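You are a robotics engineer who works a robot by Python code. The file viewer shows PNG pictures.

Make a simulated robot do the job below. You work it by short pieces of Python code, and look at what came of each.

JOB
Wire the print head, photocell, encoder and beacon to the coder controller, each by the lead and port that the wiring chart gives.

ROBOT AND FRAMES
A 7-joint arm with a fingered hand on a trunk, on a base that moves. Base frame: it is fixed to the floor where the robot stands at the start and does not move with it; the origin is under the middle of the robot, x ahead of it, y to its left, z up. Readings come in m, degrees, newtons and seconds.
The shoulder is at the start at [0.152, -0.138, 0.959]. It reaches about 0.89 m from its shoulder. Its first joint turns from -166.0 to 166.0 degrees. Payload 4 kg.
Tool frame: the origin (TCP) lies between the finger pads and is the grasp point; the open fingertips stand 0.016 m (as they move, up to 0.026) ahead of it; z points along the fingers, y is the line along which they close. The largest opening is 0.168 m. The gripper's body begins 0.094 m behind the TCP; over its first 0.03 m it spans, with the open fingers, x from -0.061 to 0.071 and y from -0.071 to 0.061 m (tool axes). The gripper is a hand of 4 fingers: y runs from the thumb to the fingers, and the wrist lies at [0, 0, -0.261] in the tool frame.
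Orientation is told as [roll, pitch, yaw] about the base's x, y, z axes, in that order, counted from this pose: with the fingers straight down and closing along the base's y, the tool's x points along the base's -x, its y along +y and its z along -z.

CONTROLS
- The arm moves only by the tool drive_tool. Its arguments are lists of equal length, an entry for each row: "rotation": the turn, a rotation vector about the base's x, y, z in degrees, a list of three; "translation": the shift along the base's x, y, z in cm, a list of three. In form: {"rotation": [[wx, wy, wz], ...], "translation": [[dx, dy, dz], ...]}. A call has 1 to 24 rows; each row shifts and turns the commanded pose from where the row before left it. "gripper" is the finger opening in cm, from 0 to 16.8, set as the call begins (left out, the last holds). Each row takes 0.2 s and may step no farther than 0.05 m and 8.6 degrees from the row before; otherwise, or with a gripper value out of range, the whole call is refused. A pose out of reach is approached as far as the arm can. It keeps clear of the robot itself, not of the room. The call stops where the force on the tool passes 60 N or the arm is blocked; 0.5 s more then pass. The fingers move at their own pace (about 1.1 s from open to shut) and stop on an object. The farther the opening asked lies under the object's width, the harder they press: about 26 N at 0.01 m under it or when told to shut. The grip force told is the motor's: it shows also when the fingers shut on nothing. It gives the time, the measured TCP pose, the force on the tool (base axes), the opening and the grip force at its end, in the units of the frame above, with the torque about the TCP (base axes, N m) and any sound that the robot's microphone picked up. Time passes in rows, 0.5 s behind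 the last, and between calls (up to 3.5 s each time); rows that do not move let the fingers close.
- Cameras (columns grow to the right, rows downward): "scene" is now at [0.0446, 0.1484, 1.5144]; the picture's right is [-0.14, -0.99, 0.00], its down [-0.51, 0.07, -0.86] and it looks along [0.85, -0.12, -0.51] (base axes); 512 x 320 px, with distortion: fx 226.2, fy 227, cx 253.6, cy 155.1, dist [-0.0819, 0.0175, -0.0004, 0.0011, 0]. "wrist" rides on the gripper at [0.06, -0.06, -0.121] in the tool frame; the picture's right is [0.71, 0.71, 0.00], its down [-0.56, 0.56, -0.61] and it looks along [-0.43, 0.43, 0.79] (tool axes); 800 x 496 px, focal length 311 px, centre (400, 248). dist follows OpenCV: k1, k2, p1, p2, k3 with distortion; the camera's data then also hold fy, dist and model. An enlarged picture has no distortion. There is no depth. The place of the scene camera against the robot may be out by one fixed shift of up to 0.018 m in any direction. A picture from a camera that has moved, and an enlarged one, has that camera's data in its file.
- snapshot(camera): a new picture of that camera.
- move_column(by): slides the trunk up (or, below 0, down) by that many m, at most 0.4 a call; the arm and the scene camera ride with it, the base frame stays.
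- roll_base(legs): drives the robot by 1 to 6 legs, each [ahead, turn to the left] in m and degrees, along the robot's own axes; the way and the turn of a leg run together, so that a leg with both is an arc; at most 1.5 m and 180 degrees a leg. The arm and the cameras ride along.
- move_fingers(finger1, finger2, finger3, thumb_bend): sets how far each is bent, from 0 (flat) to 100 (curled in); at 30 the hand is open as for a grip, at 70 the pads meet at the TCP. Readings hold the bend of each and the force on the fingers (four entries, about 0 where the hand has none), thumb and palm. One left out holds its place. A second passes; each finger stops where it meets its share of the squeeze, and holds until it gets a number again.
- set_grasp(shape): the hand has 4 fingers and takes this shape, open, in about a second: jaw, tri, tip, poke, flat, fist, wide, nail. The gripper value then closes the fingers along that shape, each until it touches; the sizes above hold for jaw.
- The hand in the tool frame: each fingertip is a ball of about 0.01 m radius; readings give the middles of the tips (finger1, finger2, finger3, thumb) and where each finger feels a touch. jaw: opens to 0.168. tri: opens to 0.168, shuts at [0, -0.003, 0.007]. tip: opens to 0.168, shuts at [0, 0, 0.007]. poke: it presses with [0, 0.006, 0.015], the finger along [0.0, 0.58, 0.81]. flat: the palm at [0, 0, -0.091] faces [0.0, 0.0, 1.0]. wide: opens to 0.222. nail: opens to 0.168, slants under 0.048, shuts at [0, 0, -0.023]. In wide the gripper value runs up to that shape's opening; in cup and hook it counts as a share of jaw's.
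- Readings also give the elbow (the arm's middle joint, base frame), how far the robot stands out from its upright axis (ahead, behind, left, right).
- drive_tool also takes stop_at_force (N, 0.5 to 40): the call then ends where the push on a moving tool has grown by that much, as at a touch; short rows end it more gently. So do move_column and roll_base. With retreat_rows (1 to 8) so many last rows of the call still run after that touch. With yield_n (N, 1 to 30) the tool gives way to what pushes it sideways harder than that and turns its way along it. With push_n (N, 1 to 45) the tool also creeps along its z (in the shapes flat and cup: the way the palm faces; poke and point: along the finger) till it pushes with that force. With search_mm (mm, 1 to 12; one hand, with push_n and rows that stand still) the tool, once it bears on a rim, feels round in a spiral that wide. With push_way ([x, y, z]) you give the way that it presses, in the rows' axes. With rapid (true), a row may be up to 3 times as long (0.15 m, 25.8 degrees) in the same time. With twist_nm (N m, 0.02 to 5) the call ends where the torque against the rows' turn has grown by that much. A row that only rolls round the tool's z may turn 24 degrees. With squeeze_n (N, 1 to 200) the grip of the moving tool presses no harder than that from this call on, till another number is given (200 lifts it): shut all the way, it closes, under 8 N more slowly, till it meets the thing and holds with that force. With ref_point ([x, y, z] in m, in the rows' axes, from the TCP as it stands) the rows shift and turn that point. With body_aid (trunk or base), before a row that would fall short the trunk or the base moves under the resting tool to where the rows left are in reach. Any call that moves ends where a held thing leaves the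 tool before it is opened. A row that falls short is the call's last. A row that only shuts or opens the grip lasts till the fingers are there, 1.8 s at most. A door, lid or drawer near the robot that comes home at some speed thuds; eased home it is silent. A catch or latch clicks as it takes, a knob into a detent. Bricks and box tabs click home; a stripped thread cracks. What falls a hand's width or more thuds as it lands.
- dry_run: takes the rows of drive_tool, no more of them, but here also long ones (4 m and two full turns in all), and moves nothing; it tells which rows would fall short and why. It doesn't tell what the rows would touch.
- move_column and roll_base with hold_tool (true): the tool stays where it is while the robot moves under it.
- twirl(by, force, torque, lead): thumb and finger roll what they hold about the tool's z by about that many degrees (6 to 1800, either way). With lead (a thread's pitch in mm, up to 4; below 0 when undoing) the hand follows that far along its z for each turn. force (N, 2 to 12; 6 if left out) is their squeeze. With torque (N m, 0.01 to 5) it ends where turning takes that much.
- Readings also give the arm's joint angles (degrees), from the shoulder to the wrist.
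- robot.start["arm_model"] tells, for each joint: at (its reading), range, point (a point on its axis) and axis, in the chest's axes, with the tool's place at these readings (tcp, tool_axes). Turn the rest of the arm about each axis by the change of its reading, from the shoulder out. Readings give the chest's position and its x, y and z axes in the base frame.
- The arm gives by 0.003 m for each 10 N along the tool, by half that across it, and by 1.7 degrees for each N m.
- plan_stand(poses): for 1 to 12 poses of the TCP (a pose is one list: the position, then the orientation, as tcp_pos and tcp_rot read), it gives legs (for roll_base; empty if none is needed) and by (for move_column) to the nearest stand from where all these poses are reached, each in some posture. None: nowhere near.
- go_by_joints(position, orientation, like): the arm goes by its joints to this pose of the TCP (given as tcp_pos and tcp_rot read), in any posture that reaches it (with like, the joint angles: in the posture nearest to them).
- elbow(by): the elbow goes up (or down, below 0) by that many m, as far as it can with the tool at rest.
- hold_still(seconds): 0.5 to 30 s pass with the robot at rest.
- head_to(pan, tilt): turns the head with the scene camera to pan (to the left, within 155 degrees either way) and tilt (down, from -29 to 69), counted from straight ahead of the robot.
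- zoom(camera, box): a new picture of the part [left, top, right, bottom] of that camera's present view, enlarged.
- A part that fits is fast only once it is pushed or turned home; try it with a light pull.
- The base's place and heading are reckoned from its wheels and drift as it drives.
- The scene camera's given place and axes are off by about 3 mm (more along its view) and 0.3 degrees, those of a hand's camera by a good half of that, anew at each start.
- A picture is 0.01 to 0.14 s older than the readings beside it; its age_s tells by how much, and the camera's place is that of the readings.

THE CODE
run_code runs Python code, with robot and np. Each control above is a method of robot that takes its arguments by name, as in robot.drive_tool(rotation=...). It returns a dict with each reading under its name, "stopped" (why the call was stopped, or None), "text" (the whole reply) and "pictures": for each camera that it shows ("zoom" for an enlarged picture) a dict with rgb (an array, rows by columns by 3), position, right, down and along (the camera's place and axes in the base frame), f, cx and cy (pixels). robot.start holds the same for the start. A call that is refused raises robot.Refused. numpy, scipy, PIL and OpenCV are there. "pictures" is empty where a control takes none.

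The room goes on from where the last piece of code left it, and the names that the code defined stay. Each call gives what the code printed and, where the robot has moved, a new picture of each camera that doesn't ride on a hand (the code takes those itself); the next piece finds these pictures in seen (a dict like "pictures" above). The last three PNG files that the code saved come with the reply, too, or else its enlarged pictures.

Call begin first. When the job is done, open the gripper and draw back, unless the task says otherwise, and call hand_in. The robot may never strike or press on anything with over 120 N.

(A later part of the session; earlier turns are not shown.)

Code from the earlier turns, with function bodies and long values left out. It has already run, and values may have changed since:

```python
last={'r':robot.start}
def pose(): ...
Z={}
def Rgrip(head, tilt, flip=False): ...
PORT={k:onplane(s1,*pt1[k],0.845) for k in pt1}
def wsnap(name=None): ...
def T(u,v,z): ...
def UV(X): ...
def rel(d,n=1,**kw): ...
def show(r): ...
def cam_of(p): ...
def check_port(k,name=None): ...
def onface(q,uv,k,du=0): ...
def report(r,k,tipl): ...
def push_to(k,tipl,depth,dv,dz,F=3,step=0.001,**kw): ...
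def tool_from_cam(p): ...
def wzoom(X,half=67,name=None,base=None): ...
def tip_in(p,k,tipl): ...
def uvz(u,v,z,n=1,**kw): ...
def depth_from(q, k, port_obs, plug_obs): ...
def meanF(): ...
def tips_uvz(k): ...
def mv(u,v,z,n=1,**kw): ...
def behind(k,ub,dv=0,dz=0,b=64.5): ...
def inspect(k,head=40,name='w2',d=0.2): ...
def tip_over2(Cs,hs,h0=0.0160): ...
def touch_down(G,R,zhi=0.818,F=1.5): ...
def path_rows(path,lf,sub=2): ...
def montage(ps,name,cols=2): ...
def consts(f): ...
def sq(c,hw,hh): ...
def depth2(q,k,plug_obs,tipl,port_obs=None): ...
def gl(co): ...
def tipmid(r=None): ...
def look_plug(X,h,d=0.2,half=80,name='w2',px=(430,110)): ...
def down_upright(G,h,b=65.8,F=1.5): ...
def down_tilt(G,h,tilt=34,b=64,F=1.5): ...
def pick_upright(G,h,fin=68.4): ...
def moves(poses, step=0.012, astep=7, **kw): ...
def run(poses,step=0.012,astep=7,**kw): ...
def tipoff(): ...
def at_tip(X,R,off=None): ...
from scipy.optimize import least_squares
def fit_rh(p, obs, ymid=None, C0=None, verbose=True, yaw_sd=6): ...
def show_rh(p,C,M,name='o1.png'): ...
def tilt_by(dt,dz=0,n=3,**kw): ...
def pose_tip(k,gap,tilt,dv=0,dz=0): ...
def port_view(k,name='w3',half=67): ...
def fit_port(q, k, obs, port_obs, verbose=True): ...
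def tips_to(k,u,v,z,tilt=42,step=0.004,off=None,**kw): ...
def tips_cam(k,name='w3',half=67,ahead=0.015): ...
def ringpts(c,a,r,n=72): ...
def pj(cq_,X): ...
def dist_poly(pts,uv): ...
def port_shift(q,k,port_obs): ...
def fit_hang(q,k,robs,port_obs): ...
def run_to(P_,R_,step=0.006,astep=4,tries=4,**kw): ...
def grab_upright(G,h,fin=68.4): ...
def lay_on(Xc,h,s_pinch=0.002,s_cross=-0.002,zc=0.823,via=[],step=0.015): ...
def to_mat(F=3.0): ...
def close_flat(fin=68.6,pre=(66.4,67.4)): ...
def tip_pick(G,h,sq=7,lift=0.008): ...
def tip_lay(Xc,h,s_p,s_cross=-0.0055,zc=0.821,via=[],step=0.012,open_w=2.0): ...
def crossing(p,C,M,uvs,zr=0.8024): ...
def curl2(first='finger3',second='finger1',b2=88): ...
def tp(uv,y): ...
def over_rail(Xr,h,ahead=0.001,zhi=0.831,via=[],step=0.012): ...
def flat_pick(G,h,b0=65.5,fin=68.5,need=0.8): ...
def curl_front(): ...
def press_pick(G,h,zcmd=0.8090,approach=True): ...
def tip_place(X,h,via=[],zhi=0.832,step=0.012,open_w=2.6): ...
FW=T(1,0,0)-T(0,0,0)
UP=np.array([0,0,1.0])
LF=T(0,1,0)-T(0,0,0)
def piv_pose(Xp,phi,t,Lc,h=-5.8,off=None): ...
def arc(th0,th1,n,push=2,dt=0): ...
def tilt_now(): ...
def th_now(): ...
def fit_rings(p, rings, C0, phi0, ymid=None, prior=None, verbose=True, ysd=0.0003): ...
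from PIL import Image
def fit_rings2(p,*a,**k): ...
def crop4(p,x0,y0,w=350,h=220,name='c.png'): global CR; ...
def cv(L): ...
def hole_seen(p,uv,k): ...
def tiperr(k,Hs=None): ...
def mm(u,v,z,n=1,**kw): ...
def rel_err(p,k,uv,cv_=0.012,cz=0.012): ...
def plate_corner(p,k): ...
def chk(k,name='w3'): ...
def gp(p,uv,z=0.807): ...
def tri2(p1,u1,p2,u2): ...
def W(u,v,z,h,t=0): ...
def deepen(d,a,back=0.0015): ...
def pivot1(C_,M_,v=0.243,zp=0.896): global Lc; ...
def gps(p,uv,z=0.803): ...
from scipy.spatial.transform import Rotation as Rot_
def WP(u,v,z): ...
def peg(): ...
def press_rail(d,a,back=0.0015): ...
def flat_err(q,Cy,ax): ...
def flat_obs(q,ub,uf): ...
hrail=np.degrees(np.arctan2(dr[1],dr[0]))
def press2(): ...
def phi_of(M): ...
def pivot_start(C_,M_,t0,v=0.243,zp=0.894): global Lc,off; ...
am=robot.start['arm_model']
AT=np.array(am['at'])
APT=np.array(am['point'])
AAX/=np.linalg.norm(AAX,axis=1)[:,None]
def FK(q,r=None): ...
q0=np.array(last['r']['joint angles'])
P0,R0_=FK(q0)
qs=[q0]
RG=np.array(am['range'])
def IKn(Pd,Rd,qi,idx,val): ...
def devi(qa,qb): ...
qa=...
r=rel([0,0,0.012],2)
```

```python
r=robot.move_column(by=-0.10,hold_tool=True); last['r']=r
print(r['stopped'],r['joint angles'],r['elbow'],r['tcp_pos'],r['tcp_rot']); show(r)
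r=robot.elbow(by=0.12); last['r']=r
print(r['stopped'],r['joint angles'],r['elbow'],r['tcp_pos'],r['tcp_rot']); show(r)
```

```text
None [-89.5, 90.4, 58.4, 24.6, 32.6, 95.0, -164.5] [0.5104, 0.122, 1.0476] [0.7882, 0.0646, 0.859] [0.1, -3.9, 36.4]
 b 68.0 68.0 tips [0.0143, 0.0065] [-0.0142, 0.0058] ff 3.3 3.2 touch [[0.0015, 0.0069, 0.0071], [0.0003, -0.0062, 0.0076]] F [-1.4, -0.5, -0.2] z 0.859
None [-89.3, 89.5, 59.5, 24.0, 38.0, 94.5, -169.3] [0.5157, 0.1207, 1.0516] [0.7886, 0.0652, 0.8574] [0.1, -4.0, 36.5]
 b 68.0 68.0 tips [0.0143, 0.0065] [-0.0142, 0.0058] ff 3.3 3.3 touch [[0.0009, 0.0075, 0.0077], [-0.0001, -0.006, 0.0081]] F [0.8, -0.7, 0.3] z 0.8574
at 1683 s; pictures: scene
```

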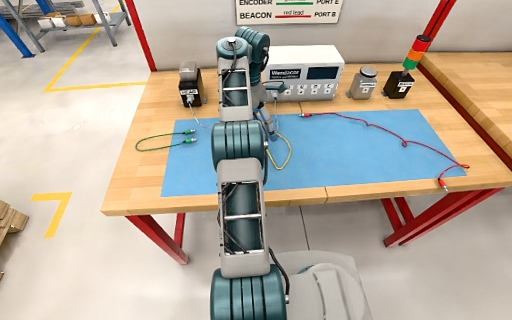

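```python
P,R=pose()
r=run([(P+UP*0.01,Rgrip(36.4,0))],step=0.004,astep=1.0)
print(r['joint angles'])
for i in range(2):
    r=robot.elbow(by=0.12); last['r']=r
    print(r['stopped'],r['joint angles'],r['elbow'],r['tcp_pos'],r['tcp_rot']); show(r)
    if r['elbow'][2]>1.15: break
```

```text
[-80.4, 80.9, 46.9, 43.1, 23.3, 90.1, -155.0]
None [-80.6, 81.2, 47.1, 42.6, 23.5, 90.3, -155.2] [0.5079, 0.1201, 1.0906] [0.7869, 0.0623, 0.8677] [0.1, -0.2, 36.4]
 b 68.0 68.0 tips [0.0143, 0.0065] [-0.0142, 0.0058] ff 3.2 3.3 touch [[0.0011, 0.0072, 0.0074], [0.0, -0.0066, 0.008]] F [0.6, -0.5, 0.8] z 0.8677
None [-80.6, 81.2, 47.1, 42.6, 23.5, 90.3, -155.2] [0.5079, 0.1201, 1.0906] [0.787, 0.0624, 0.8676] [0.1, -0.2, 36.4]
 b 68.0 68.0 tips [0.0143, 0.0065] [-0.0142, 0.0058] ff 3.2 3.2 touch [[0.0009, 0.0068, 0.0082], [0.0004, -0.006, 0.0086]] F [0.0, -0.7, -0.5] z 0.8676
at 1686 s; pictures: scene
```

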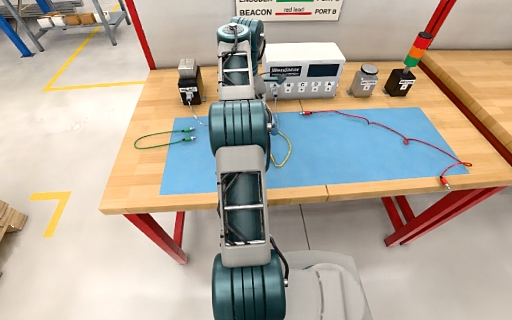

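```python
P,R=pose()
r=run([(P+UP*0.005,Rgrip(36.4,-5))],step=0.004,astep=1.3)
print(r['joint angles'])
r=robot.elbow(by=0.12); last['r']=r
print(r['stopped'],r['joint angles'],r['elbow'],r['tcp_pos'],r['tcp_rot']); show(r)
```

```text
[-58.3, 52.9, 33.2, 65.6, 31.4, 84.2, -156.8]
None [-31.9, 21.4, 19.1, 86.7, 13.0, 78.1, -133.2] [0.5227, 0.066, 1.1762] [0.7883, 0.0649, 0.8721] [-0.2, 5.0, 36.4]
 b 68.0 68.0 tips [0.0143, 0.0065] [-0.0142, 0.0058] ff 3.1 3.1 touch [[0.0015, 0.0074, 0.0075], [-0.0008, -0.0055, 0.0077]] F [0.5, 0.6, 0.1] z 0.8721
at 1688 s; pictures: scene
```

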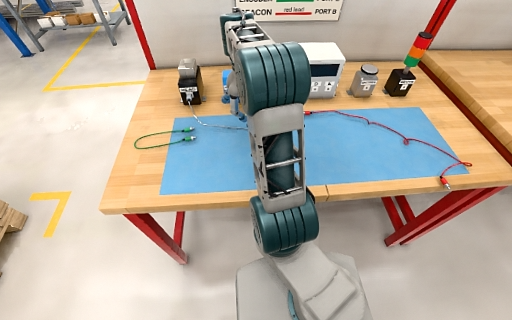

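```python
r=robot.move_column(by=0.10,hold_tool=True); last['r']=r
r=robot.elbow(by=0.04); last['r']=r
print(r['stopped'],r['joint angles'],r['elbow'],r['tcp_pos'],r['tcp_rot'],r['trunk travel left (down, up)']); show(r)
off=tipoff()
r=run([W(-0.150,0.214,0.84,hrail-34,4),W(-0.150,0.214,0.825,hrail-34,4)],step=0.008,astep=3)
show(r); print(r['bend'],r['joint angles'])
Z['w2']=wzoom(tipmid()-UP*0.008,90,'w2')
```

```text
None [-16.9, 1.7, 23.6, 101.0, 4.8, 59.6, -119.9] [0.5529, 0.0401, 1.2653] [0.7887, 0.0646, 0.8722] [-0.3, 4.9, 36.3] [-0.523, 0.067]
 b 68.0 68.0 tips [0.0143, 0.0065] [-0.0142, 0.0058] ff 3.1 3.1 touch [[0.0002, 0.0068, 0.0074], [0.0002, -0.0059, 0.0081]] F [-0.2, 0.2, -1.1] z 0.8722
 b 68.0 68.0 tips [0.0143, 0.0065] [-0.0142, 0.0058] ff 3.1 3.1 touch [[0.0012, 0.0074, 0.0077], [0.0002, -0.006, 0.008]] F [-0.3, 0.3, -0.7] z 0.8307
[16.0, 68.0, 16.0, 68.0] [-15.4, 3.9, 21.8, 113.6, -3.0, 41.2, -117.6]
at 1693 s; pictures: scene, w2.png
```

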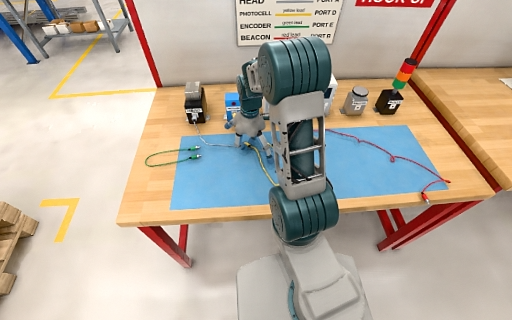

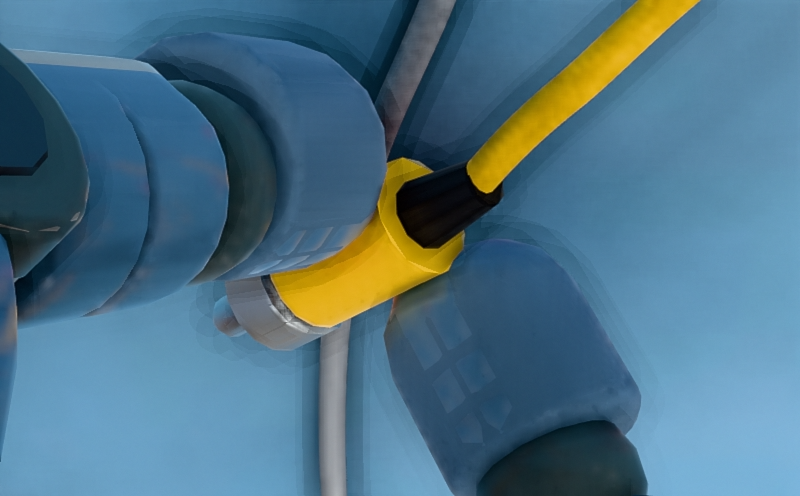

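```python
C_,M_=fit_rh(Z['w2'],[((231,317),0.0245),((485,184),-0.020)],yaw_sd=2)
s,n,a=crossing(Z['w2'],C_,M_,[(395,105),(334,400)])
sp=(tipoff()-C_)@M_[:,0]
def cross_h(q,uvs,zr=0.8024):
    # horizontal distance from pinch to the rail, along the hand's heading
    A,B=gp(q,uvs[0],zr),gp(q,uvs[1],zr); P,R=q['tcp']; tm=P+R@tipoff()
    f=-R[:,0].copy(); f[2]=0; f/=np.linalg.norm(f)
    dr=(B-A); dr/=np.linalg.norm(dr); n=np.cross(dr,UP); n*=np.sign(n@f)
    x=((A-tm)@n)/(f@n); print('rail %.1f mm ahead of pinch, angle %.0f, tips z %.4f'%(x*1e3,np.degrees(np.arcsin(f@n)),tm[2])); return x,n,f
x,n,f=cross_h(Z['w2'],[(395,105),(334,400)])
```

```text
res [ 0.2  0.1 -0.1  0.  -0.3 -0.7  0.6] C [-0.0034 -0.0003  0.0102] rel pitch 20.0 yaw -1.4 pinch at -5.1 mm, tips above axis 2.5 mm
crossing at s=-3.1 mm, angle 36
rail 1.6 mm ahead of pinch, angle 35, tips z 0.8238
at 1693 s; pictures: none, as the robot has not moved
```

```python
r=rel(f*0.005+UP*(0.8155-0.8238),5,stop_at_force=4); show(r); print(tipmid(),r['bend'])
Z['w2']=wzoom(tipmid()-UP*0.004,80,'w2')
```

```text
t 1694.4 pos [0.7906, 0.0719, 0.8225] rot [0.3, -4.0, 36.3] F [-0.5, -0.6, 0.7] M [-0.03, -0.01, 0.02] w 0.0103 gf 3.2 stop None
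 b 68.0 68.0 tips [0.0143, 0.0065] [-0.0142, 0.0058] ff 3.2 3.2 touch [[0.0012, 0.0067, 0.0076], [-0.0006, -0.0059, 0.0075]] F [-0.5, -0.6, 0.7] z 0.8225
[0.79045488 0.07189539 0.81632696] [16.0, 68.0, 16.0, 68.0]
at 1694 s; pictures: scene, w2.png
```

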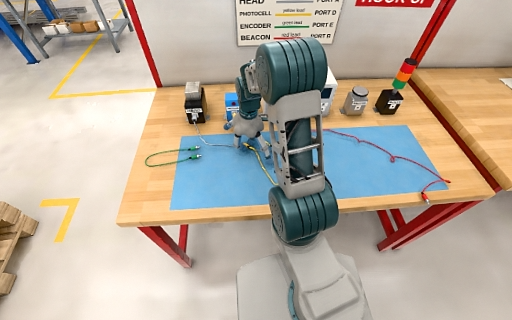

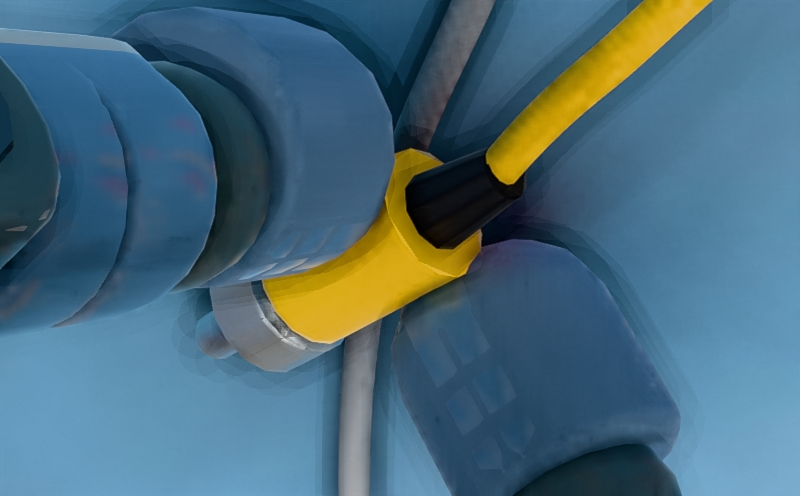

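```python
x,n,f=cross_h(Z['w2'],[(422,120),(355,420)])
press2()
```

```text
rail -2.2 mm ahead of pinch, angle 35, tips z 0.8179
t 1696.3 pos [0.7909, 0.0714, 0.8211] rot [0.2, -4.0, 36.3] F [0.9, 1.0, 0.0] M [0.0, -0.03, 0.01] w 0.0092 gf 1.2 stop None
 b 68.0 68.0 tips [0.015, 0.0076] [-0.0141, 0.0065] ff 1.8 2.0 touch [[0.0004, 0.0066, 0.0078], [-0.0002, -0.006, 0.0078]] F [0.9, 1.0, 0.0] z 0.8211
[0.79093488 0.07201452 0.81406181]
t 1697.6 pos [0.7904, 0.0697, 0.819] rot [0.2, -4.0, 36.3] F [0.0, 0.3, 2.9] M [0.02, -0.02, -0.02] w 0.0097 gf 1.5 stop None
 b 67.0 68.0 tips [0.015, 0.0076] [-0.0129, 0.0076] ff 2.1 4.0 touch [[-0.0003, 0.0072, 0.0092], [0.0028, -0.0108, 0.0136]] F [0.0, 0.3, 2.9] z 0.819
[0.79022994 0.07091083 0.8114257 ]
at 1698 s; pictures: scene, w3.png
```

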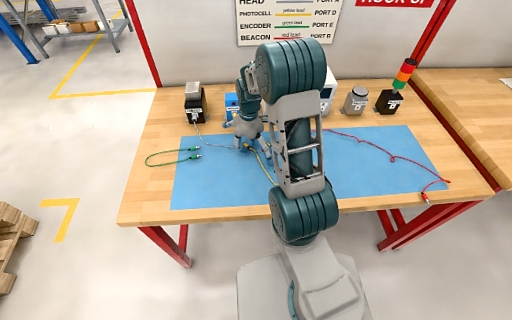

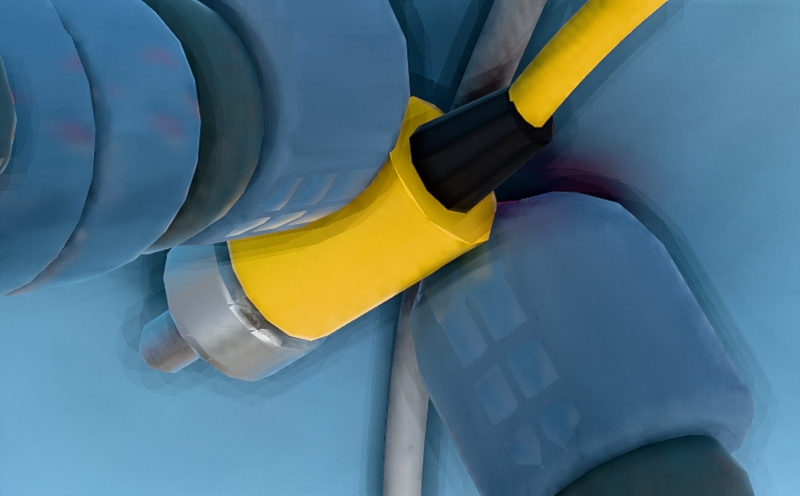

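```python
C_,M_=fit_rh(Z['w3'],[((163,345),0.0245),((530,118),-0.020)],yaw_sd=2)
x,n,f=cross_h(Z['w3'],[(488,60),(403,460)])
r=robot.drive_tool(rotation=[[0,0,0]]*2,translation=[[0,0,0]]*2,squeeze_n=2.5); last['r']=r
r=rel([0,0,0.009],2)
off=tipoff(); X=tipmid()+f*(x+0.0005)
Rh=Rgrip(hrail-34,1)
r=run([(at_tip(X,Rh,off),Rh)],step=0.003,astep=2)
r=rel([0,0,0.8160-tipmid()[2]],3); show(r)
Z['w2']=wzoom(tipmid()-UP*0.004,80,'w2')
```

```text
res [ 0.4  0.1 -0.3 -0.  -0.5 -1.7  0.3] C [-0.0064  0.0003  0.01  ] rel pitch 9.3 yaw -3.3 pinch at -6.6 mm, tips above axis 1.4 mm
rail -8.0 mm ahead of pinch, angle 36, tips z 0.8096
t 1699.3 pos [0.7888, 0.0713, 0.8252] rot [0.3, -4.0, 36.3] F [-0.1, 0.1, -0.4] M [-0.02, 0.02, 0.0] w 0.0095 gf 2.4 stop None
t 1701.2 pos [0.7849, 0.0668, 0.822] rot [-0.1, -0.9, 36.9] F [-0.2, 0.5, -0.6] M [0.04, 0.02, 0.03] w 0.0095 gf 2.1 stop None
 b 68.0 68.0 tips [0.013, 0.0075] [-0.0141, 0.0062] ff 2.4 2.4 touch [[0.0012, 0.0068, 0.0077], [0.0002, -0.0071, 0.0067]] F [-0.2, 0.5, -0.6] z 0.822
at 1701 s; pictures: scene, w2.png
```

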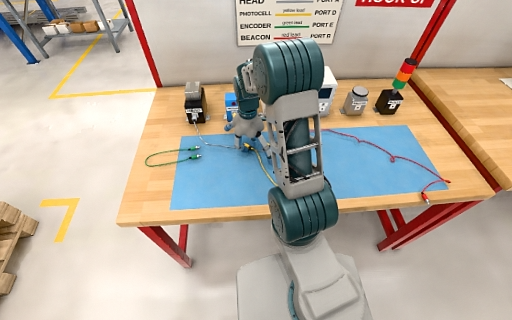

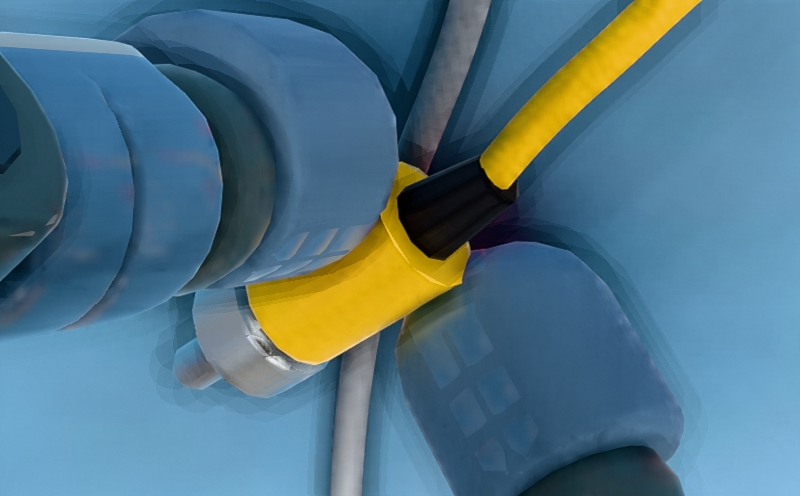

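```python
C_,M_=fit_rh(Z['w2'],[((191,368),0.0245),((498,180),-0.020)],yaw_sd=2)
x,n,f=cross_h(Z['w2'],[(427,130),(352,420)])
```

```text
res [ 0.3  0.1 -0.2 -0.  -0.3 -1.4  0. ] C [-0.0052 -0.001   0.008 ] rel pitch 11.0 yaw -2.7 pinch at -5.7 mm, tips above axis 0.1 mm
rail -4.4 mm ahead of pinch, angle 33, tips z 0.8160
at 1701 s; pictures: none, as the robot has not moved
```

```python
r=rel(-f*0.0038+UP*0.002,2); r=rel(-UP*0.002,2)
Z['w2']=wzoom(tipmid()-UP*0.004,80,'w2')
press2()
```

```text
t 1701.8 pos [0.7837, 0.0645, 0.824] rot [-0.1, -1.0, 36.9] F [-0.3, -0.2, -0.4] M [0.05, -0.01, 0.0] w 0.0095 gf 2.2 stop None
t 1702.6 pos [0.7831, 0.0652, 0.8231] rot [-0.1, -0.9, 36.9] F [-0.4, -0.1, 0.5] M [0.01, -0.01, 0.0] w 0.0095 gf 2.7 stop None
t 1704.7 pos [0.7819, 0.0641, 0.8203] rot [-0.1, -0.9, 36.9] F [-0.4, 0.1, -0.3] M [0.02, 0.01, 0.01] w 0.0091 gf 0.9 stop None
 b 67.0 68.0 tips [0.0151, 0.0072] [-0.0141, 0.0062] ff 1.3 1.2 touch [[0.0014, 0.0075, 0.0082], [-0.0001, -0.0069, 0.0085]] F [-0.4, 0.1, -0.3] z 0.8203
[0.78149108 0.0644036  0.81359604]
t 1706.2 pos [0.7817, 0.063, 0.8186] rot [-0.1, -0.7, 36.8] F [1.3, -0.2, 0.8] M [-0.04, 0.0, 0.0] w 0.0092 gf 0.6 stop None
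 b 67.0 68.0 tips [0.0151, 0.0072] [-0.0126, 0.006] ff 1.7 1.6 touch [[0.0012, 0.0086, 0.0094], [0.0, -0.0068, 0.008]] F [1.3, -0.2, 0.8] z 0.8186
[0.78078251 0.06386031 0.81199466]
t 1707.4 pos [0.7816, 0.0632, 0.8182] rot [0.0, -0.9, 36.9] F [-1.0, -0.4, 7.5] M [-0.01, 0.07, -0.02] w 0.0097 gf 1.4 stop None
 b 67.0 68.0 tips [0.0151, 0.0072] [-0.0126, 0.006] ff 6.5 5.1 touch [[0.0035, 0.0131, 0.0146], [0.0033, -0.0105, 0.0139]] F [-1.0, -0.4, 7.5] z 0.8182
[0.7806925  0.06408175 0.8115961 ]
at 1707 s; pictures: scene, w2.png, w3.png
```

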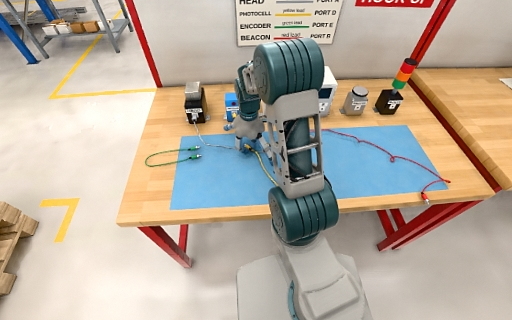

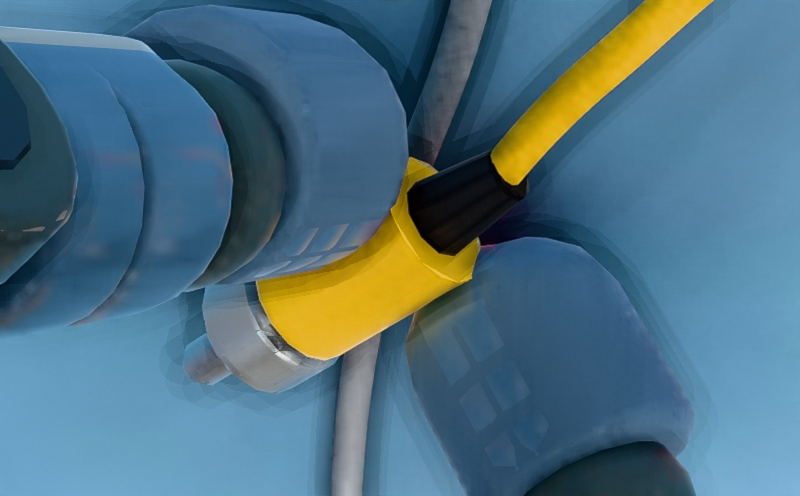

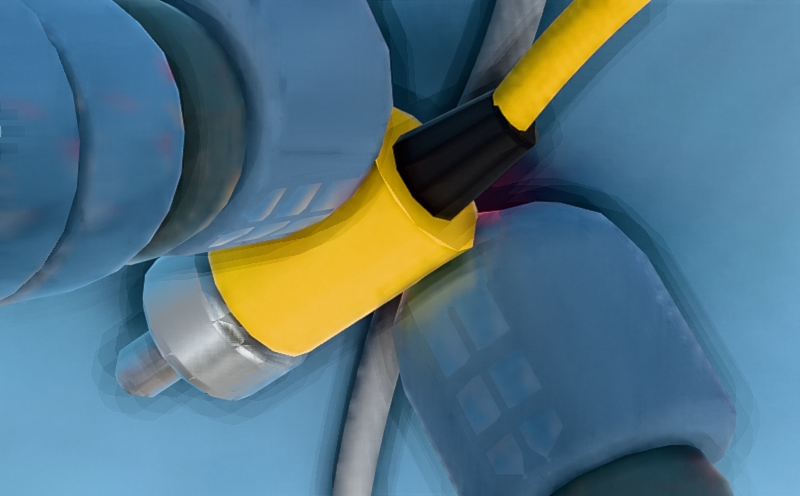

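```python
C_,M_=fit_rh(Z['w3'],[((139,371),0.0245),((514,123),-0.020)],yaw_sd=2)
x,n,f=cross_h(Z['w3'],[(497,50),(358,460)])
r=robot.drive_tool(rotation=[[0,0,0]]*2,translation=[[0,0,0]]*2,squeeze_n=2.5); last['r']=r
r=rel([0,0,0.014],3)
off=tipoff(); X=tipmid()+f*(x+0.0)
Rh=Rgrip(hrail-38,min(5.5,phi_of(M_)))
r=run([(at_tip(X,Rh,off),Rh)],step=0.003,astep=2)
r=rel([0,0,0.8175-tipmid()[2]],3); show(r); print(r['bend'])
Z['w2']=wzoom(tipmid()-UP*0.004,80,'w2')
```

```text
res [ 0.5  0.1 -0.3  0.  -0.6 -1.9  0.5] C [-0.0064  0.0004  0.0094] rel pitch 5.2 yaw -3.7 pinch at -7.0 mm, tips above axis 2.2 mm
rail -10.0 mm ahead of pinch, angle 30, tips z 0.8103
t 1709.1 pos [0.7825, 0.0646, 0.828] rot [0.0, -0.8, 36.9] F [0.5, -1.1, -0.2] M [0.01, 0.0, 0.0] w 0.01 gf 2.2 stop None
t 1711.1 pos [0.7734, 0.0589, 0.825] rot [0.0, -5.3, 32.5] F [0.4, 0.1, -0.8] M [0.01, 0.04, -0.02] w 0.01 gf 2.8 stop None
 b 68.0 68.0 tips [0.015, 0.0068] [-0.0138, 0.0072] ff 2.2 2.3 touch [[0.0006, 0.0062, 0.0079], [0.0003, -0.0078, 0.0069]] F [0.4, 0.1, -0.8] z 0.825
[9.0, 68.0, 9.0, 68.0]
at 1711 s; pictures: scene, w2.png
```

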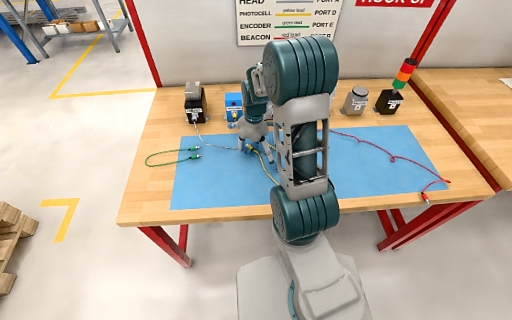

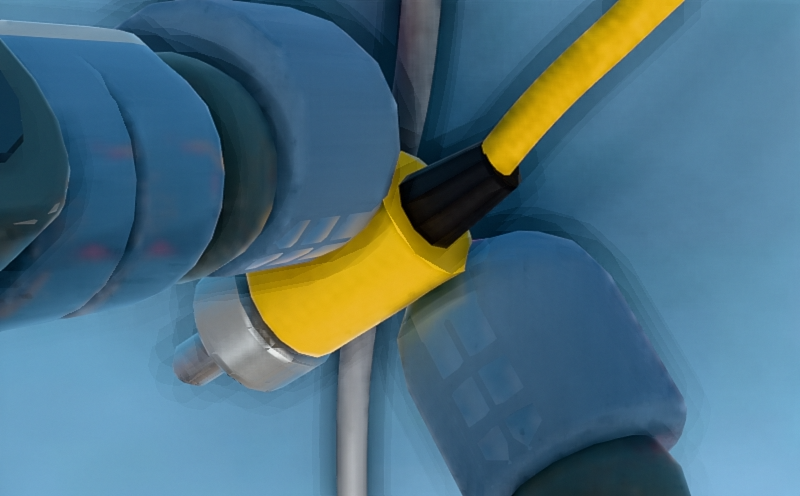

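```python
C_,M_=fit_rh(Z['w2'],[((191,364),0.0245),((501,168),-0.020)],yaw_sd=2)
x,n,f=cross_h(Z['w2'],[(409,130),(353,400)]); print(tilt_now())
```

```text
res [ 0.4  0.1 -0.3  0.  -0.5 -1.6  0.3] C [-0.006  -0.0001  0.0091] rel pitch 8.4 yaw -3.3 pinch at -5.9 mm, tips above axis 1.3 mm
rail 0.1 mm ahead of pinch, angle 35, tips z 0.8185
4.1695858013097284
at 1711 s; pictures: none, as the robot has not moved
```

```python
P,R=pose(); Rh=Rgrip(hrail-38,7.0)
r=run([(at_tip(tipmid()-UP*0.002,Rh,tipoff()),Rh)],step=0.002,astep=1.2); print(tilt_now(),r['tcp_rot'])
press2()
```

```text
5.638513454545122 [-0.3, -6.9, 32.2]
t 1714.0 pos [0.7734, 0.0577, 0.8197] rot [-0.4, -6.8, 32.3] F [-0.1, 0.0, 0.3] M [-0.02, 0.01, 0.03] w 0.0084 gf 1.3 stop None
 b 67.0 68.0 tips [0.015, 0.0076] [-0.0141, 0.007] ff 1.4 1.6 touch [[0.0006, 0.007, 0.0073], [0.0001, -0.0069, 0.0077]] F [-0.1, 0.0, 0.3] z 0.8197
[0.77400161 0.0585524  0.81246025]
t 1715.2 pos [0.7734, 0.0579, 0.8189] rot [-0.4, -6.8, 32.3] F [0.1, -0.3, 4.5] M [-0.03, 0.04, -0.04] w 0.0086 gf 1.6 stop None
 b 67.0 68.0 tips [0.015, 0.0076] [-0.0141, 0.007] ff 5.6 3.2 touch [[0.0035, 0.0122, 0.0153], [0.0023, -0.0099, 0.0122]] F [0.1, -0.3, 4.5] z 0.8189
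[0.77400161 0.0587524  0.81166025]
at 1715 s; pictures: scene, w3.png
```

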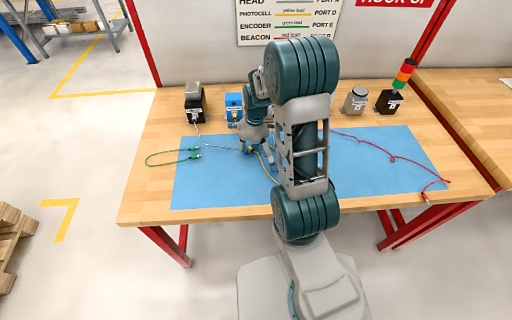

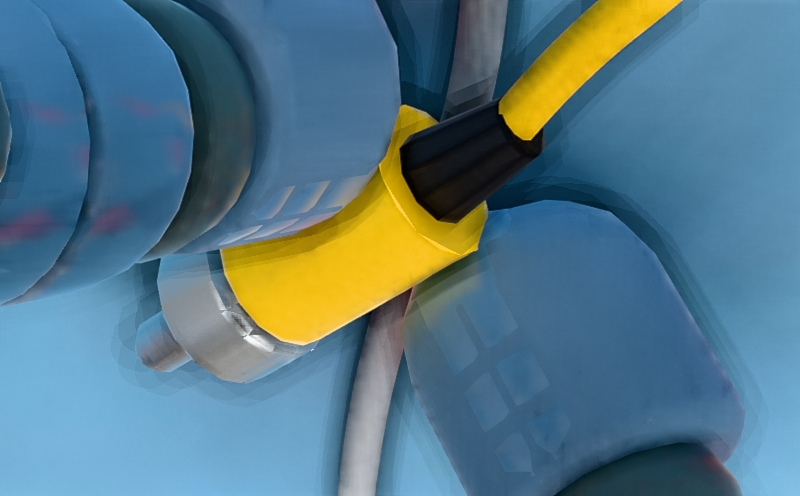

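```python
r=robot.drive_tool(rotation=[[0,0,0]]*2,translation=[[0,0,0]]*2,squeeze_n=2.5); last['r']=r
r=rel([0,0,0.02],3)
r=robot.drive_tool(rotation=[[0,0,0]]*3,translation=[[0,0,0]]*3,squeeze_n=6); last['r']=r
show(r)
off=tipoff()
r=run([W(-0.19,0.18,0.87,20,3),W(-0.22,0.02,0.90,-5.8,5),W(-0.20,-0.13,0.92,-5.8,5),W(-0.16,-0.17,1.0,-5.8,10)],step=0.025,astep=7,squeeze_n=8)
for i in range(4):
    r=robot.move_fingers(finger3=0); last['r']=r
    if r['bend'][2]<3: break
show(r); print(r['bend'],r['joint angles'])
p=wsnap(); Image.fromarray(p['rgb']).save('ws.png')
Z['w2']=wzoom(T(0.02,-0.15,0.97),100,'w2')
zs=robot.zoom(camera='scene',box=[300,55,396,115])['pictures']['zoom']; Image.fromarray(zs['rgb']).save('s1.png')
```

```text
t 1717.1 pos [0.773, 0.0568, 0.8355] rot [-0.4, -6.9, 32.3] F [0.0, 0.4, -0.9] M [0.04, 0.03, 0.0] w 0.0104 gf 2.1 stop None
 b 68.0 68.0 tips [0.0138, 0.0062] [-0.0125, 0.0061] ff 4.9 5.0 touch [[0.0008, 0.0069, 0.0076], [0.0009, -0.0071, 0.0066]] F [0.2, -0.2, 0.2] z 0.8352
 b 68.0 68.0 tips [0.0138, 0.0062] [-0.0125, 0.0061] ff 6.5 6.8 touch [[0.0007, 0.0071, 0.0078], [0.0002, -0.0073, 0.0067]] F [0.7, 0.2, -0.4] z 1.0087
[26.0, 68.0, 0.0, 68.0] [19.8, 15.7, 7.9, 95.2, -15.2, 67.7, -109.9]
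at 1727 s; pictures: scene, ws.png, w2.png, s1.png
```

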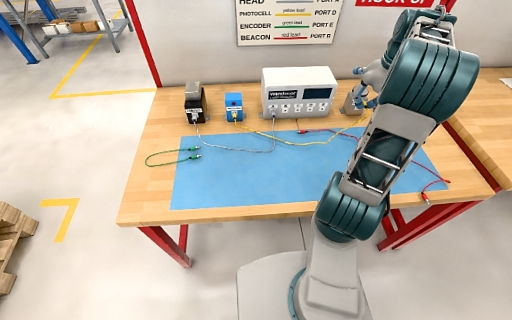

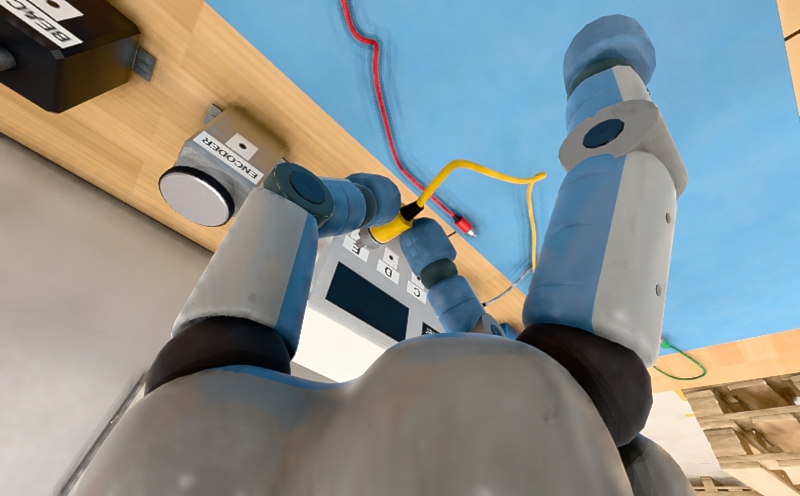

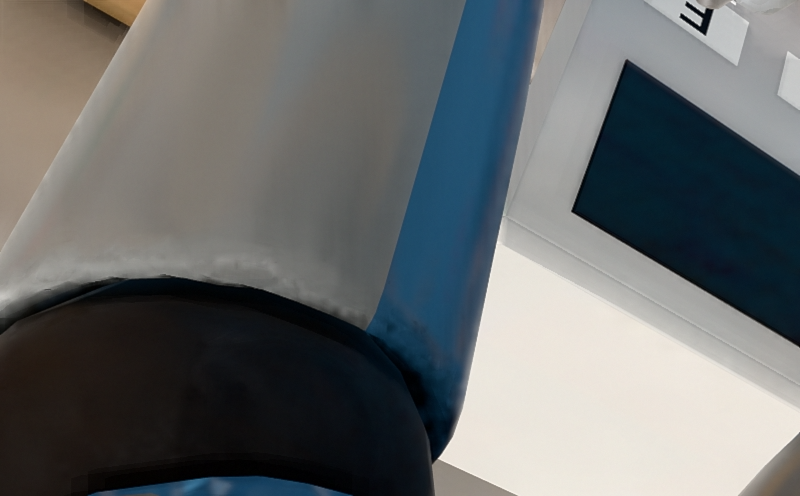

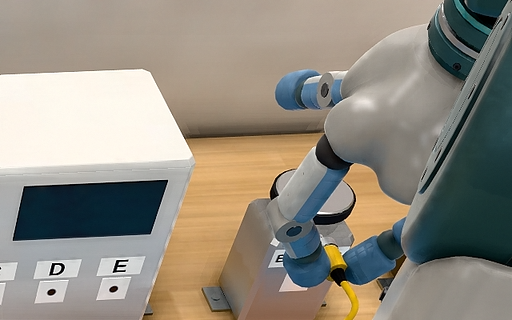

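```python
def onu(p,uv,u):
    q=cam_of(p); d=np.array(q['along'])+np.array(q['right'])*(uv[0]-q['cx'])/q['f']+np.array(q['down'])*(uv[1]-q['cy'])/q['f']
    o=np.array(q['position']); t=((T(u,0,0)-o)@FW)/(d@FW); return UV(o+t*d)
for nm,uv,u in [('E',(113,289),0),('D',(51,292),0),('face corner',(186,167),0.001),('right outer',(194,163),0.007),('top front',(186,158),0.007),('right low',(152,300),0.007)]:
    print(nm,np.round(onu(zs,uv,u),4))
for nm,uv,u in [('face corner',(505,216),0.001),('top front',(500,241),0.007),('top front2',(795,425),0.007),('face top2',(795,396),0.001)]:
    print(nm,np.round(onu(Z['w2'],uv,u),4))
print('rear corner',np.round(UV(gp(zs,(146,69),0.972)),4))
print(UV(PORT['E']),UV(PORT['D']))
```

```text
E [-0.     -0.104   0.8487]
D [-0.     -0.0521  0.8487]
face corner [ 0.001  -0.1319  0.9639]
right outer [ 0.007  -0.1401  0.9628]
top front [ 0.007  -0.1326  0.9675]
right low [ 0.007  -0.1444  0.8283]
face corner [ 0.001 -0.135  0.967]
top front [ 0.007  -0.1315  0.9696]
top front2 [ 0.007  -0.0365  0.9743]
face top2 [ 0.001  -0.0428  0.9705]
rear corner [ 0.1222 -0.133   0.972 ]
[ 2.21864080e-04 -1.03536504e-01  8.50177722e-01] [-9.31655208e-05 -5.19020937e-02  8.50305139e-01]
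at 1727 s; pictures: none, as the robot has not moved
```

```python
RHO=42
def Redge(t,rho=None): return Rot_.from_rotvec(-LF*np.radians(RHO if rho is None else rho)).as_matrix()@Rgrip(-95.7,t)
NE=-FW*np.sin(np.radians(RHO))+UP*np.cos(np.radians(RHO))   # outward normal
EDGE=T(0.001,0.120,0.971)
def edge_pose(t,gap,off=None):
    R=Redge(t); return at_tip(EDGE+NE*(0.0068+gap),R,tipoff() if off is None else off),R
def dry_seq(poses):
    P,R=pose(); rot=[];tr=[]
    for Pd,Rd in poses:
        tr.append(((Pd-P)*100).tolist()); rot.append(np.degrees(Rot_.from_matrix(Rd@R.T).as_rotvec()).tolist()); P,R=Pd,Rd
    o=robot.dry_run(rotation=rot,translation=tr); print(o['text'] if isinstance(o,dict) else o)
off=tipoff()
dry_seq([W(-0.18,-0.02,1.0,-50,8),W(-0.14,0.10,1.02,-95.7,8),edge_pose(8,0.03),edge_pose(8,0),edge_pose(20,0),edge_pose(35,0),edge_pose(55,0),edge_pose(55,0.04)])
```

```text
every row is in reach
fingertips at the last pose, as now bent (base frame): [[0.954, 0.013, 0.945], [0.906, -0.039, 1.014], [0.812, -0.085, 1.091], [0.886, -0.038, 0.996]]
at 1727 s; pictures: scene
```

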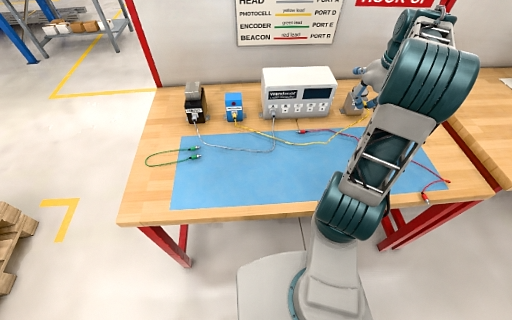

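```python
r=run([W(-0.18,-0.02,1.0,-50,8),W(-0.14,0.10,1.02,-95.7,8),edge_pose(8,0.05),edge_pose(8,0.014)],step=0.02,astep=7)
show(r); print(r['joint angles'],UV(tipmid()))
p=wsnap(); Image.fromarray(p['rgb']).save('ws.png')
Z['w2']=wzoom(tipmid()-NE*0.005,100,'w2')
Z['w3']=wzoom(tipmid(),67,'w3')
```

```text
b 68.0 68.0 tips [0.0125, 0.0058] [-0.0125, 0.0061] ff 6.5 7.0 touch [[0.0002, 0.007, 0.0089], [-0.0002, -0.0074, 0.0074]] F [-0.1, 0.5, 0.0] z 0.9901
[-26.5, 23.6, 7.4, 113.0, 11.1, 17.5, -0.4] [-0.01082532  0.11958604  0.98571808]
at 1732 s; pictures: scene, ws.png, w2.png, w3.png
```

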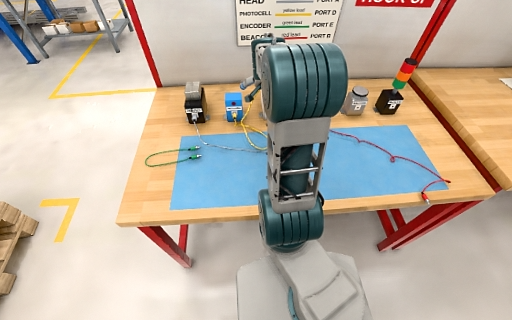

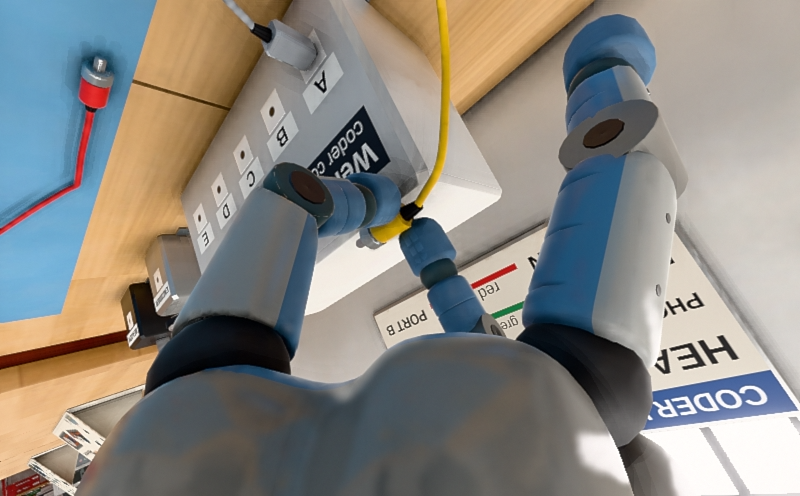

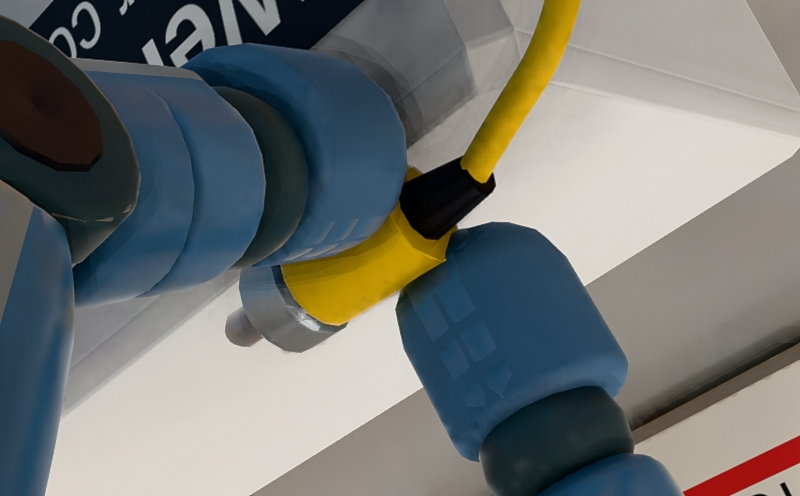

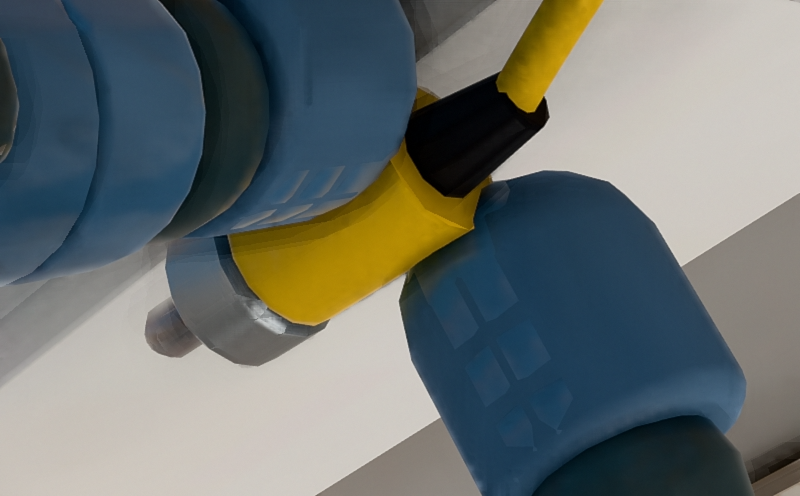

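```python
q=Z['w2']
for nm,uv,u in [('top front',(66,413),0.007),('top front',(515,65),0.007),('top front',(200,307),0.007),('face top',(472,92),0.001),('face top',(70,365),0.001)]:
    print(nm,np.round(onu(q,uv,u),4))
print(np.round(UV(gp(q,(66,413),0.970)),4),np.round(UV(gp(q,(515,65),0.970)),4))
C_,M_=fit_rh(Z['w3'],[((167,330),0.0245),((524,103),-0.020)],yaw_sd=2)
print(UV(q['tcp'][0]+q['tcp'][1]@tipoff()))
```

```text
top front [0.007  0.0306 0.9679]
top front [0.007  0.138  0.9679]
top front [0.007  0.07   0.9676]
face top [0.001  0.1335 0.9699]
face top [0.001  0.0429 0.964 ]
[0.0023 0.0361 0.97  ] [0.0024 0.14   0.97  ]
res [ 0.2  0.1 -0.1  0.  -0.3 -0.9  0.4] C [-0.006  -0.0005  0.009 ] rel pitch 11.0 yaw -1.9 pinch at -6.8 mm, tips above axis 1.8 mm
[-0.01091554  0.12140485  0.98490529]
at 1732 s; pictures: none, as the robot has not moved
```

```python
EDGE=T(0.001,0.120,0.969)
TE=np.cross(LF,NE); TE*=np.sign(TE@UP)
def edge_rel():
    d=tipmid()-EDGE; return np.round([d@NE*1e3-6.8,d@TE*1e3,d@LF*1e3],1)
r=run([edge_pose(11,0.007)],step=0.004,astep=2); print(edge_rel())
r=rel(-NE*0.016,20,stop_at_force=2.5); show(r); print(edge_rel(),np.array(r['force'])@NE)
Z['w3']=wzoom(tipmid(),67,'w3')
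```

```text
[ 7.7 -2.  -0.6]
t 1735.2 pos [0.915, -0.0405, 0.9792] rot [42.7, -8.1, -102.9] F [-1.0, -0.3, 0.1] M [0.01, 0.0, -0.05] w 0.0845 gf 6.9 stop stopped in row 10: the force on the tool changed by as much as was asked; the commanded pose now lies on the row's line, as far along as the tool got
 b 69.0 68.0 tips [0.0125, 0.0058] [-0.0125, 0.0061] ff 6.8 7.6 touch [[0.0002, 0.0057, 0.0071], [-0.0006, -0.007, 0.0069]] F [-1.0, -0.3, 0.1] z 0.9792
[ 3.2 -2.4 -2. ] 0.7201992541258427
at 1735 s; pictures: scene, w3.png
```

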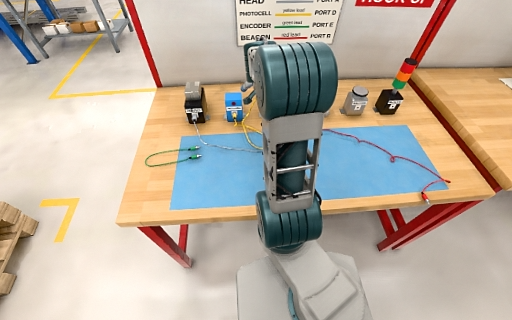

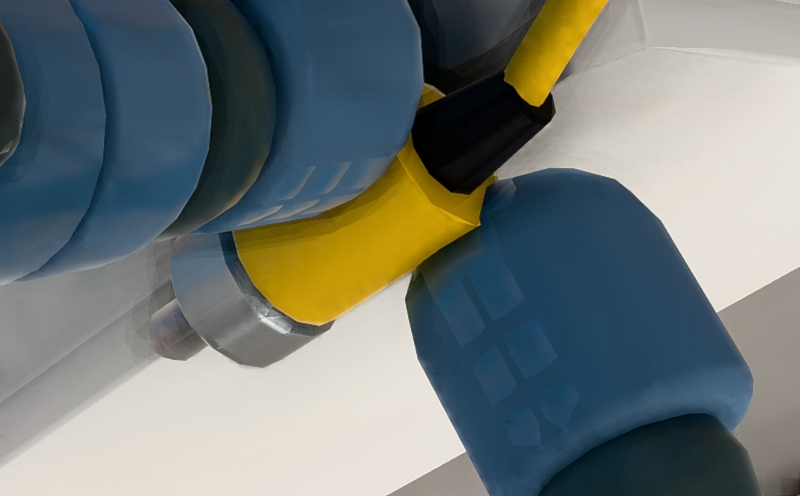

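```python
def push_rows(n,F,way,rot=None,tr=None,**kw):
    r=robot.drive_tool(rotation=[list(rot) if rot is not None else [0,0,0]]*n,translation=[list(tr) if tr is not None else [0,0,0]]*n,push_n=F,push_way=list(map(float,way)),**kw); last['r']=r
    return r
def fne(r):
    F=np.array(r.get('mean force') or r['force']); return np.round([F@NE,F@TE,F@LF],2)
r=rel(NE*0.002+TE*0.003,2); print(edge_rel())
r=rel(-NE*0.006,10,stop_at_force=2.5); print(edge_rel())
r=push_rows(5,3,-NE); show(r); print(edge_rel(),fne(r))
Z['w3']=wzoom(tipmid(),67,'w3')
```

```text
t 1735.8 pos [0.9172, -0.0398, 0.9825] rot [42.5, -8.0, -102.9] F [0.5, 0.1, -0.2] M [0.01, -0.03, -0.01] w 0.0845 gf 7.1 stop None
[ 4.3  1.3 -1. ]
t 1737.6 pos [0.918, -0.0383, 0.9816] rot [42.7, -8.1, -102.8] F [-0.8, 0.1, 0.7] M [-0.04, 0.0, -0.02] w 0.0845 gf 7.2 stop stopped in row 7: the force on the tool changed by as much as was asked; the commanded pose now lies on the row's line, as far along as the tool got
[3.2 1.2 0.5]
 b 69.0 68.0 tips [0.0125, 0.0058] [-0.0125, 0.0061] ff 7.8 7.9 touch [[0.0, 0.0058, 0.0071], [0.0, -0.0076, 0.0078]] F [-1.6, -1.2, 2.0] z 0.9814
[2.9 1.3 0.6] [ 2.29 -0.17 -0.28]
at 1739 s; pictures: scene, w3.png
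```

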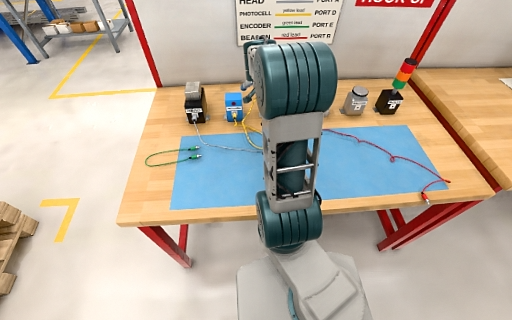

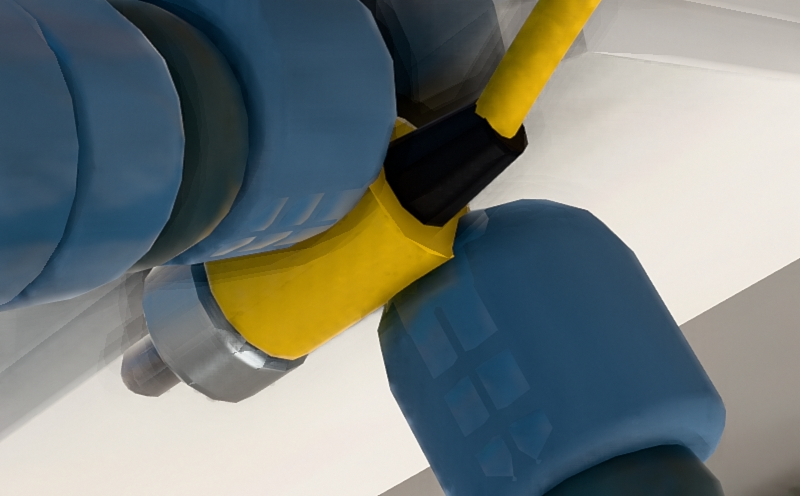

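```python
def edge_tilt(dt,F,n=8):
    rv=np.degrees(Rot_.from_matrix(Redge(dt)@Redge(0).T).as_rotvec())/n
    r=push_rows(n,F,-NE,rot=rv.tolist(),ref_point=(tipmid()-pose()[0]).tolist())
    z=pose()[1][:,2]; t=np.degrees(np.arctan2(-z@LF,-z@NE))
    show(r); print('t %.1f'%t,edge_rel(),fne(r),r['stopped'])
    Z['w3']=wzoom(tipmid(),67,'w3'); return r
r=push_rows(3,4.5,-NE); print(edge_rel(),fne(r))
r=edge_tilt(12,4.5)
```

```text
[2.7 1.2 0.5] [ 3.24  0.29 -0.3 ]
 b 69.0 68.0 tips [0.0125, 0.0058] [-0.0125, 0.0061] ff 9.0 8.4 touch [[0.0012, 0.006, 0.0073], [-0.0002, -0.007, 0.0068]] F [-2.7, 1.1, 4.4] z 0.9817
t 22.6 [ 3.2  1.7 -0.3] [5.14 0.87 0.83] None
at 1742 s; pictures: scene, w3.png
```

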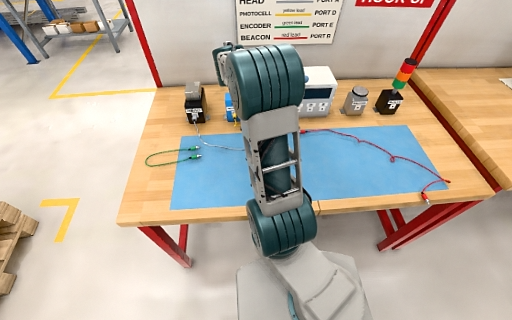

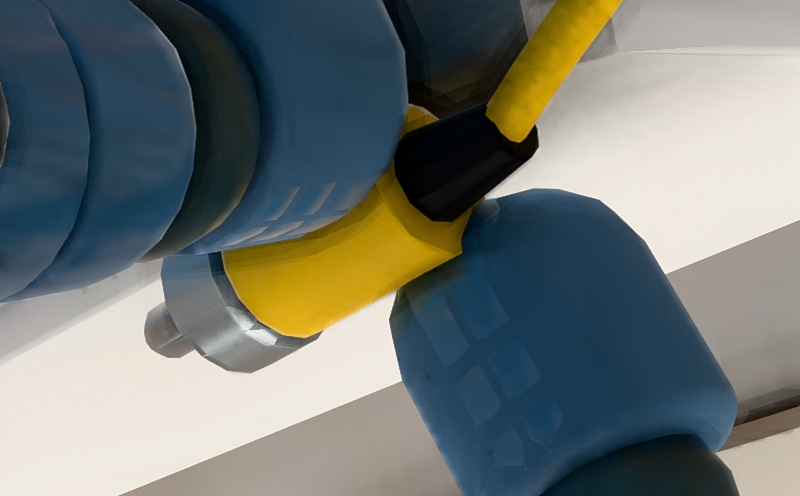

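```python
C_,M_=fit_rh(Z['w3'],[((167,330),0.0245),((514,131),-0.020)],yaw_sd=2)
def metric(pin,boot,tr,tb,fl,ft):
    m=np.array([(tr+fl)/2,(tb+ft)/2]); d=np.array(boot,float)-pin; d/=np.linalg.norm(d); n=np.array([-d[1],d[0]]); print('metric %.1f'%((np.array(boot)-m)@n))
metric((167,330),(514,131),408,257,389,188)
metric((167,330),(524,103),416,241,400,170)
```

```text
res [ 0.2  0.1 -0.1  0.  -0.3 -0.9  0.4] C [-0.006  -0.0004  0.0096] rel pitch 15.8 yaw -1.7 pinch at -7.0 mm, tips above axis 1.8 mm
metric -21.9
metric -24.3
at 1742 s; pictures: none, as the robot has not moved
```

```python
r=push_rows(8,6.8,-NE); show(r); print(edge_rel(),fne(r))
Z['w3']=wzoom(tipmid(),67,'w3')
```

```text
b 69.0 68.0 tips [0.0125, 0.0058] [-0.0125, 0.0061] ff 9.6 9.7 touch [[0.0012, 0.0063, 0.0066], [0.0005, -0.0067, 0.0072]] F [-3.7, 1.3, 5.7] z 0.9815
[ 2.7  2.  -0.7] [5.81 0.02 0.96]
at 1743 s; pictures: scene, w3.png
```

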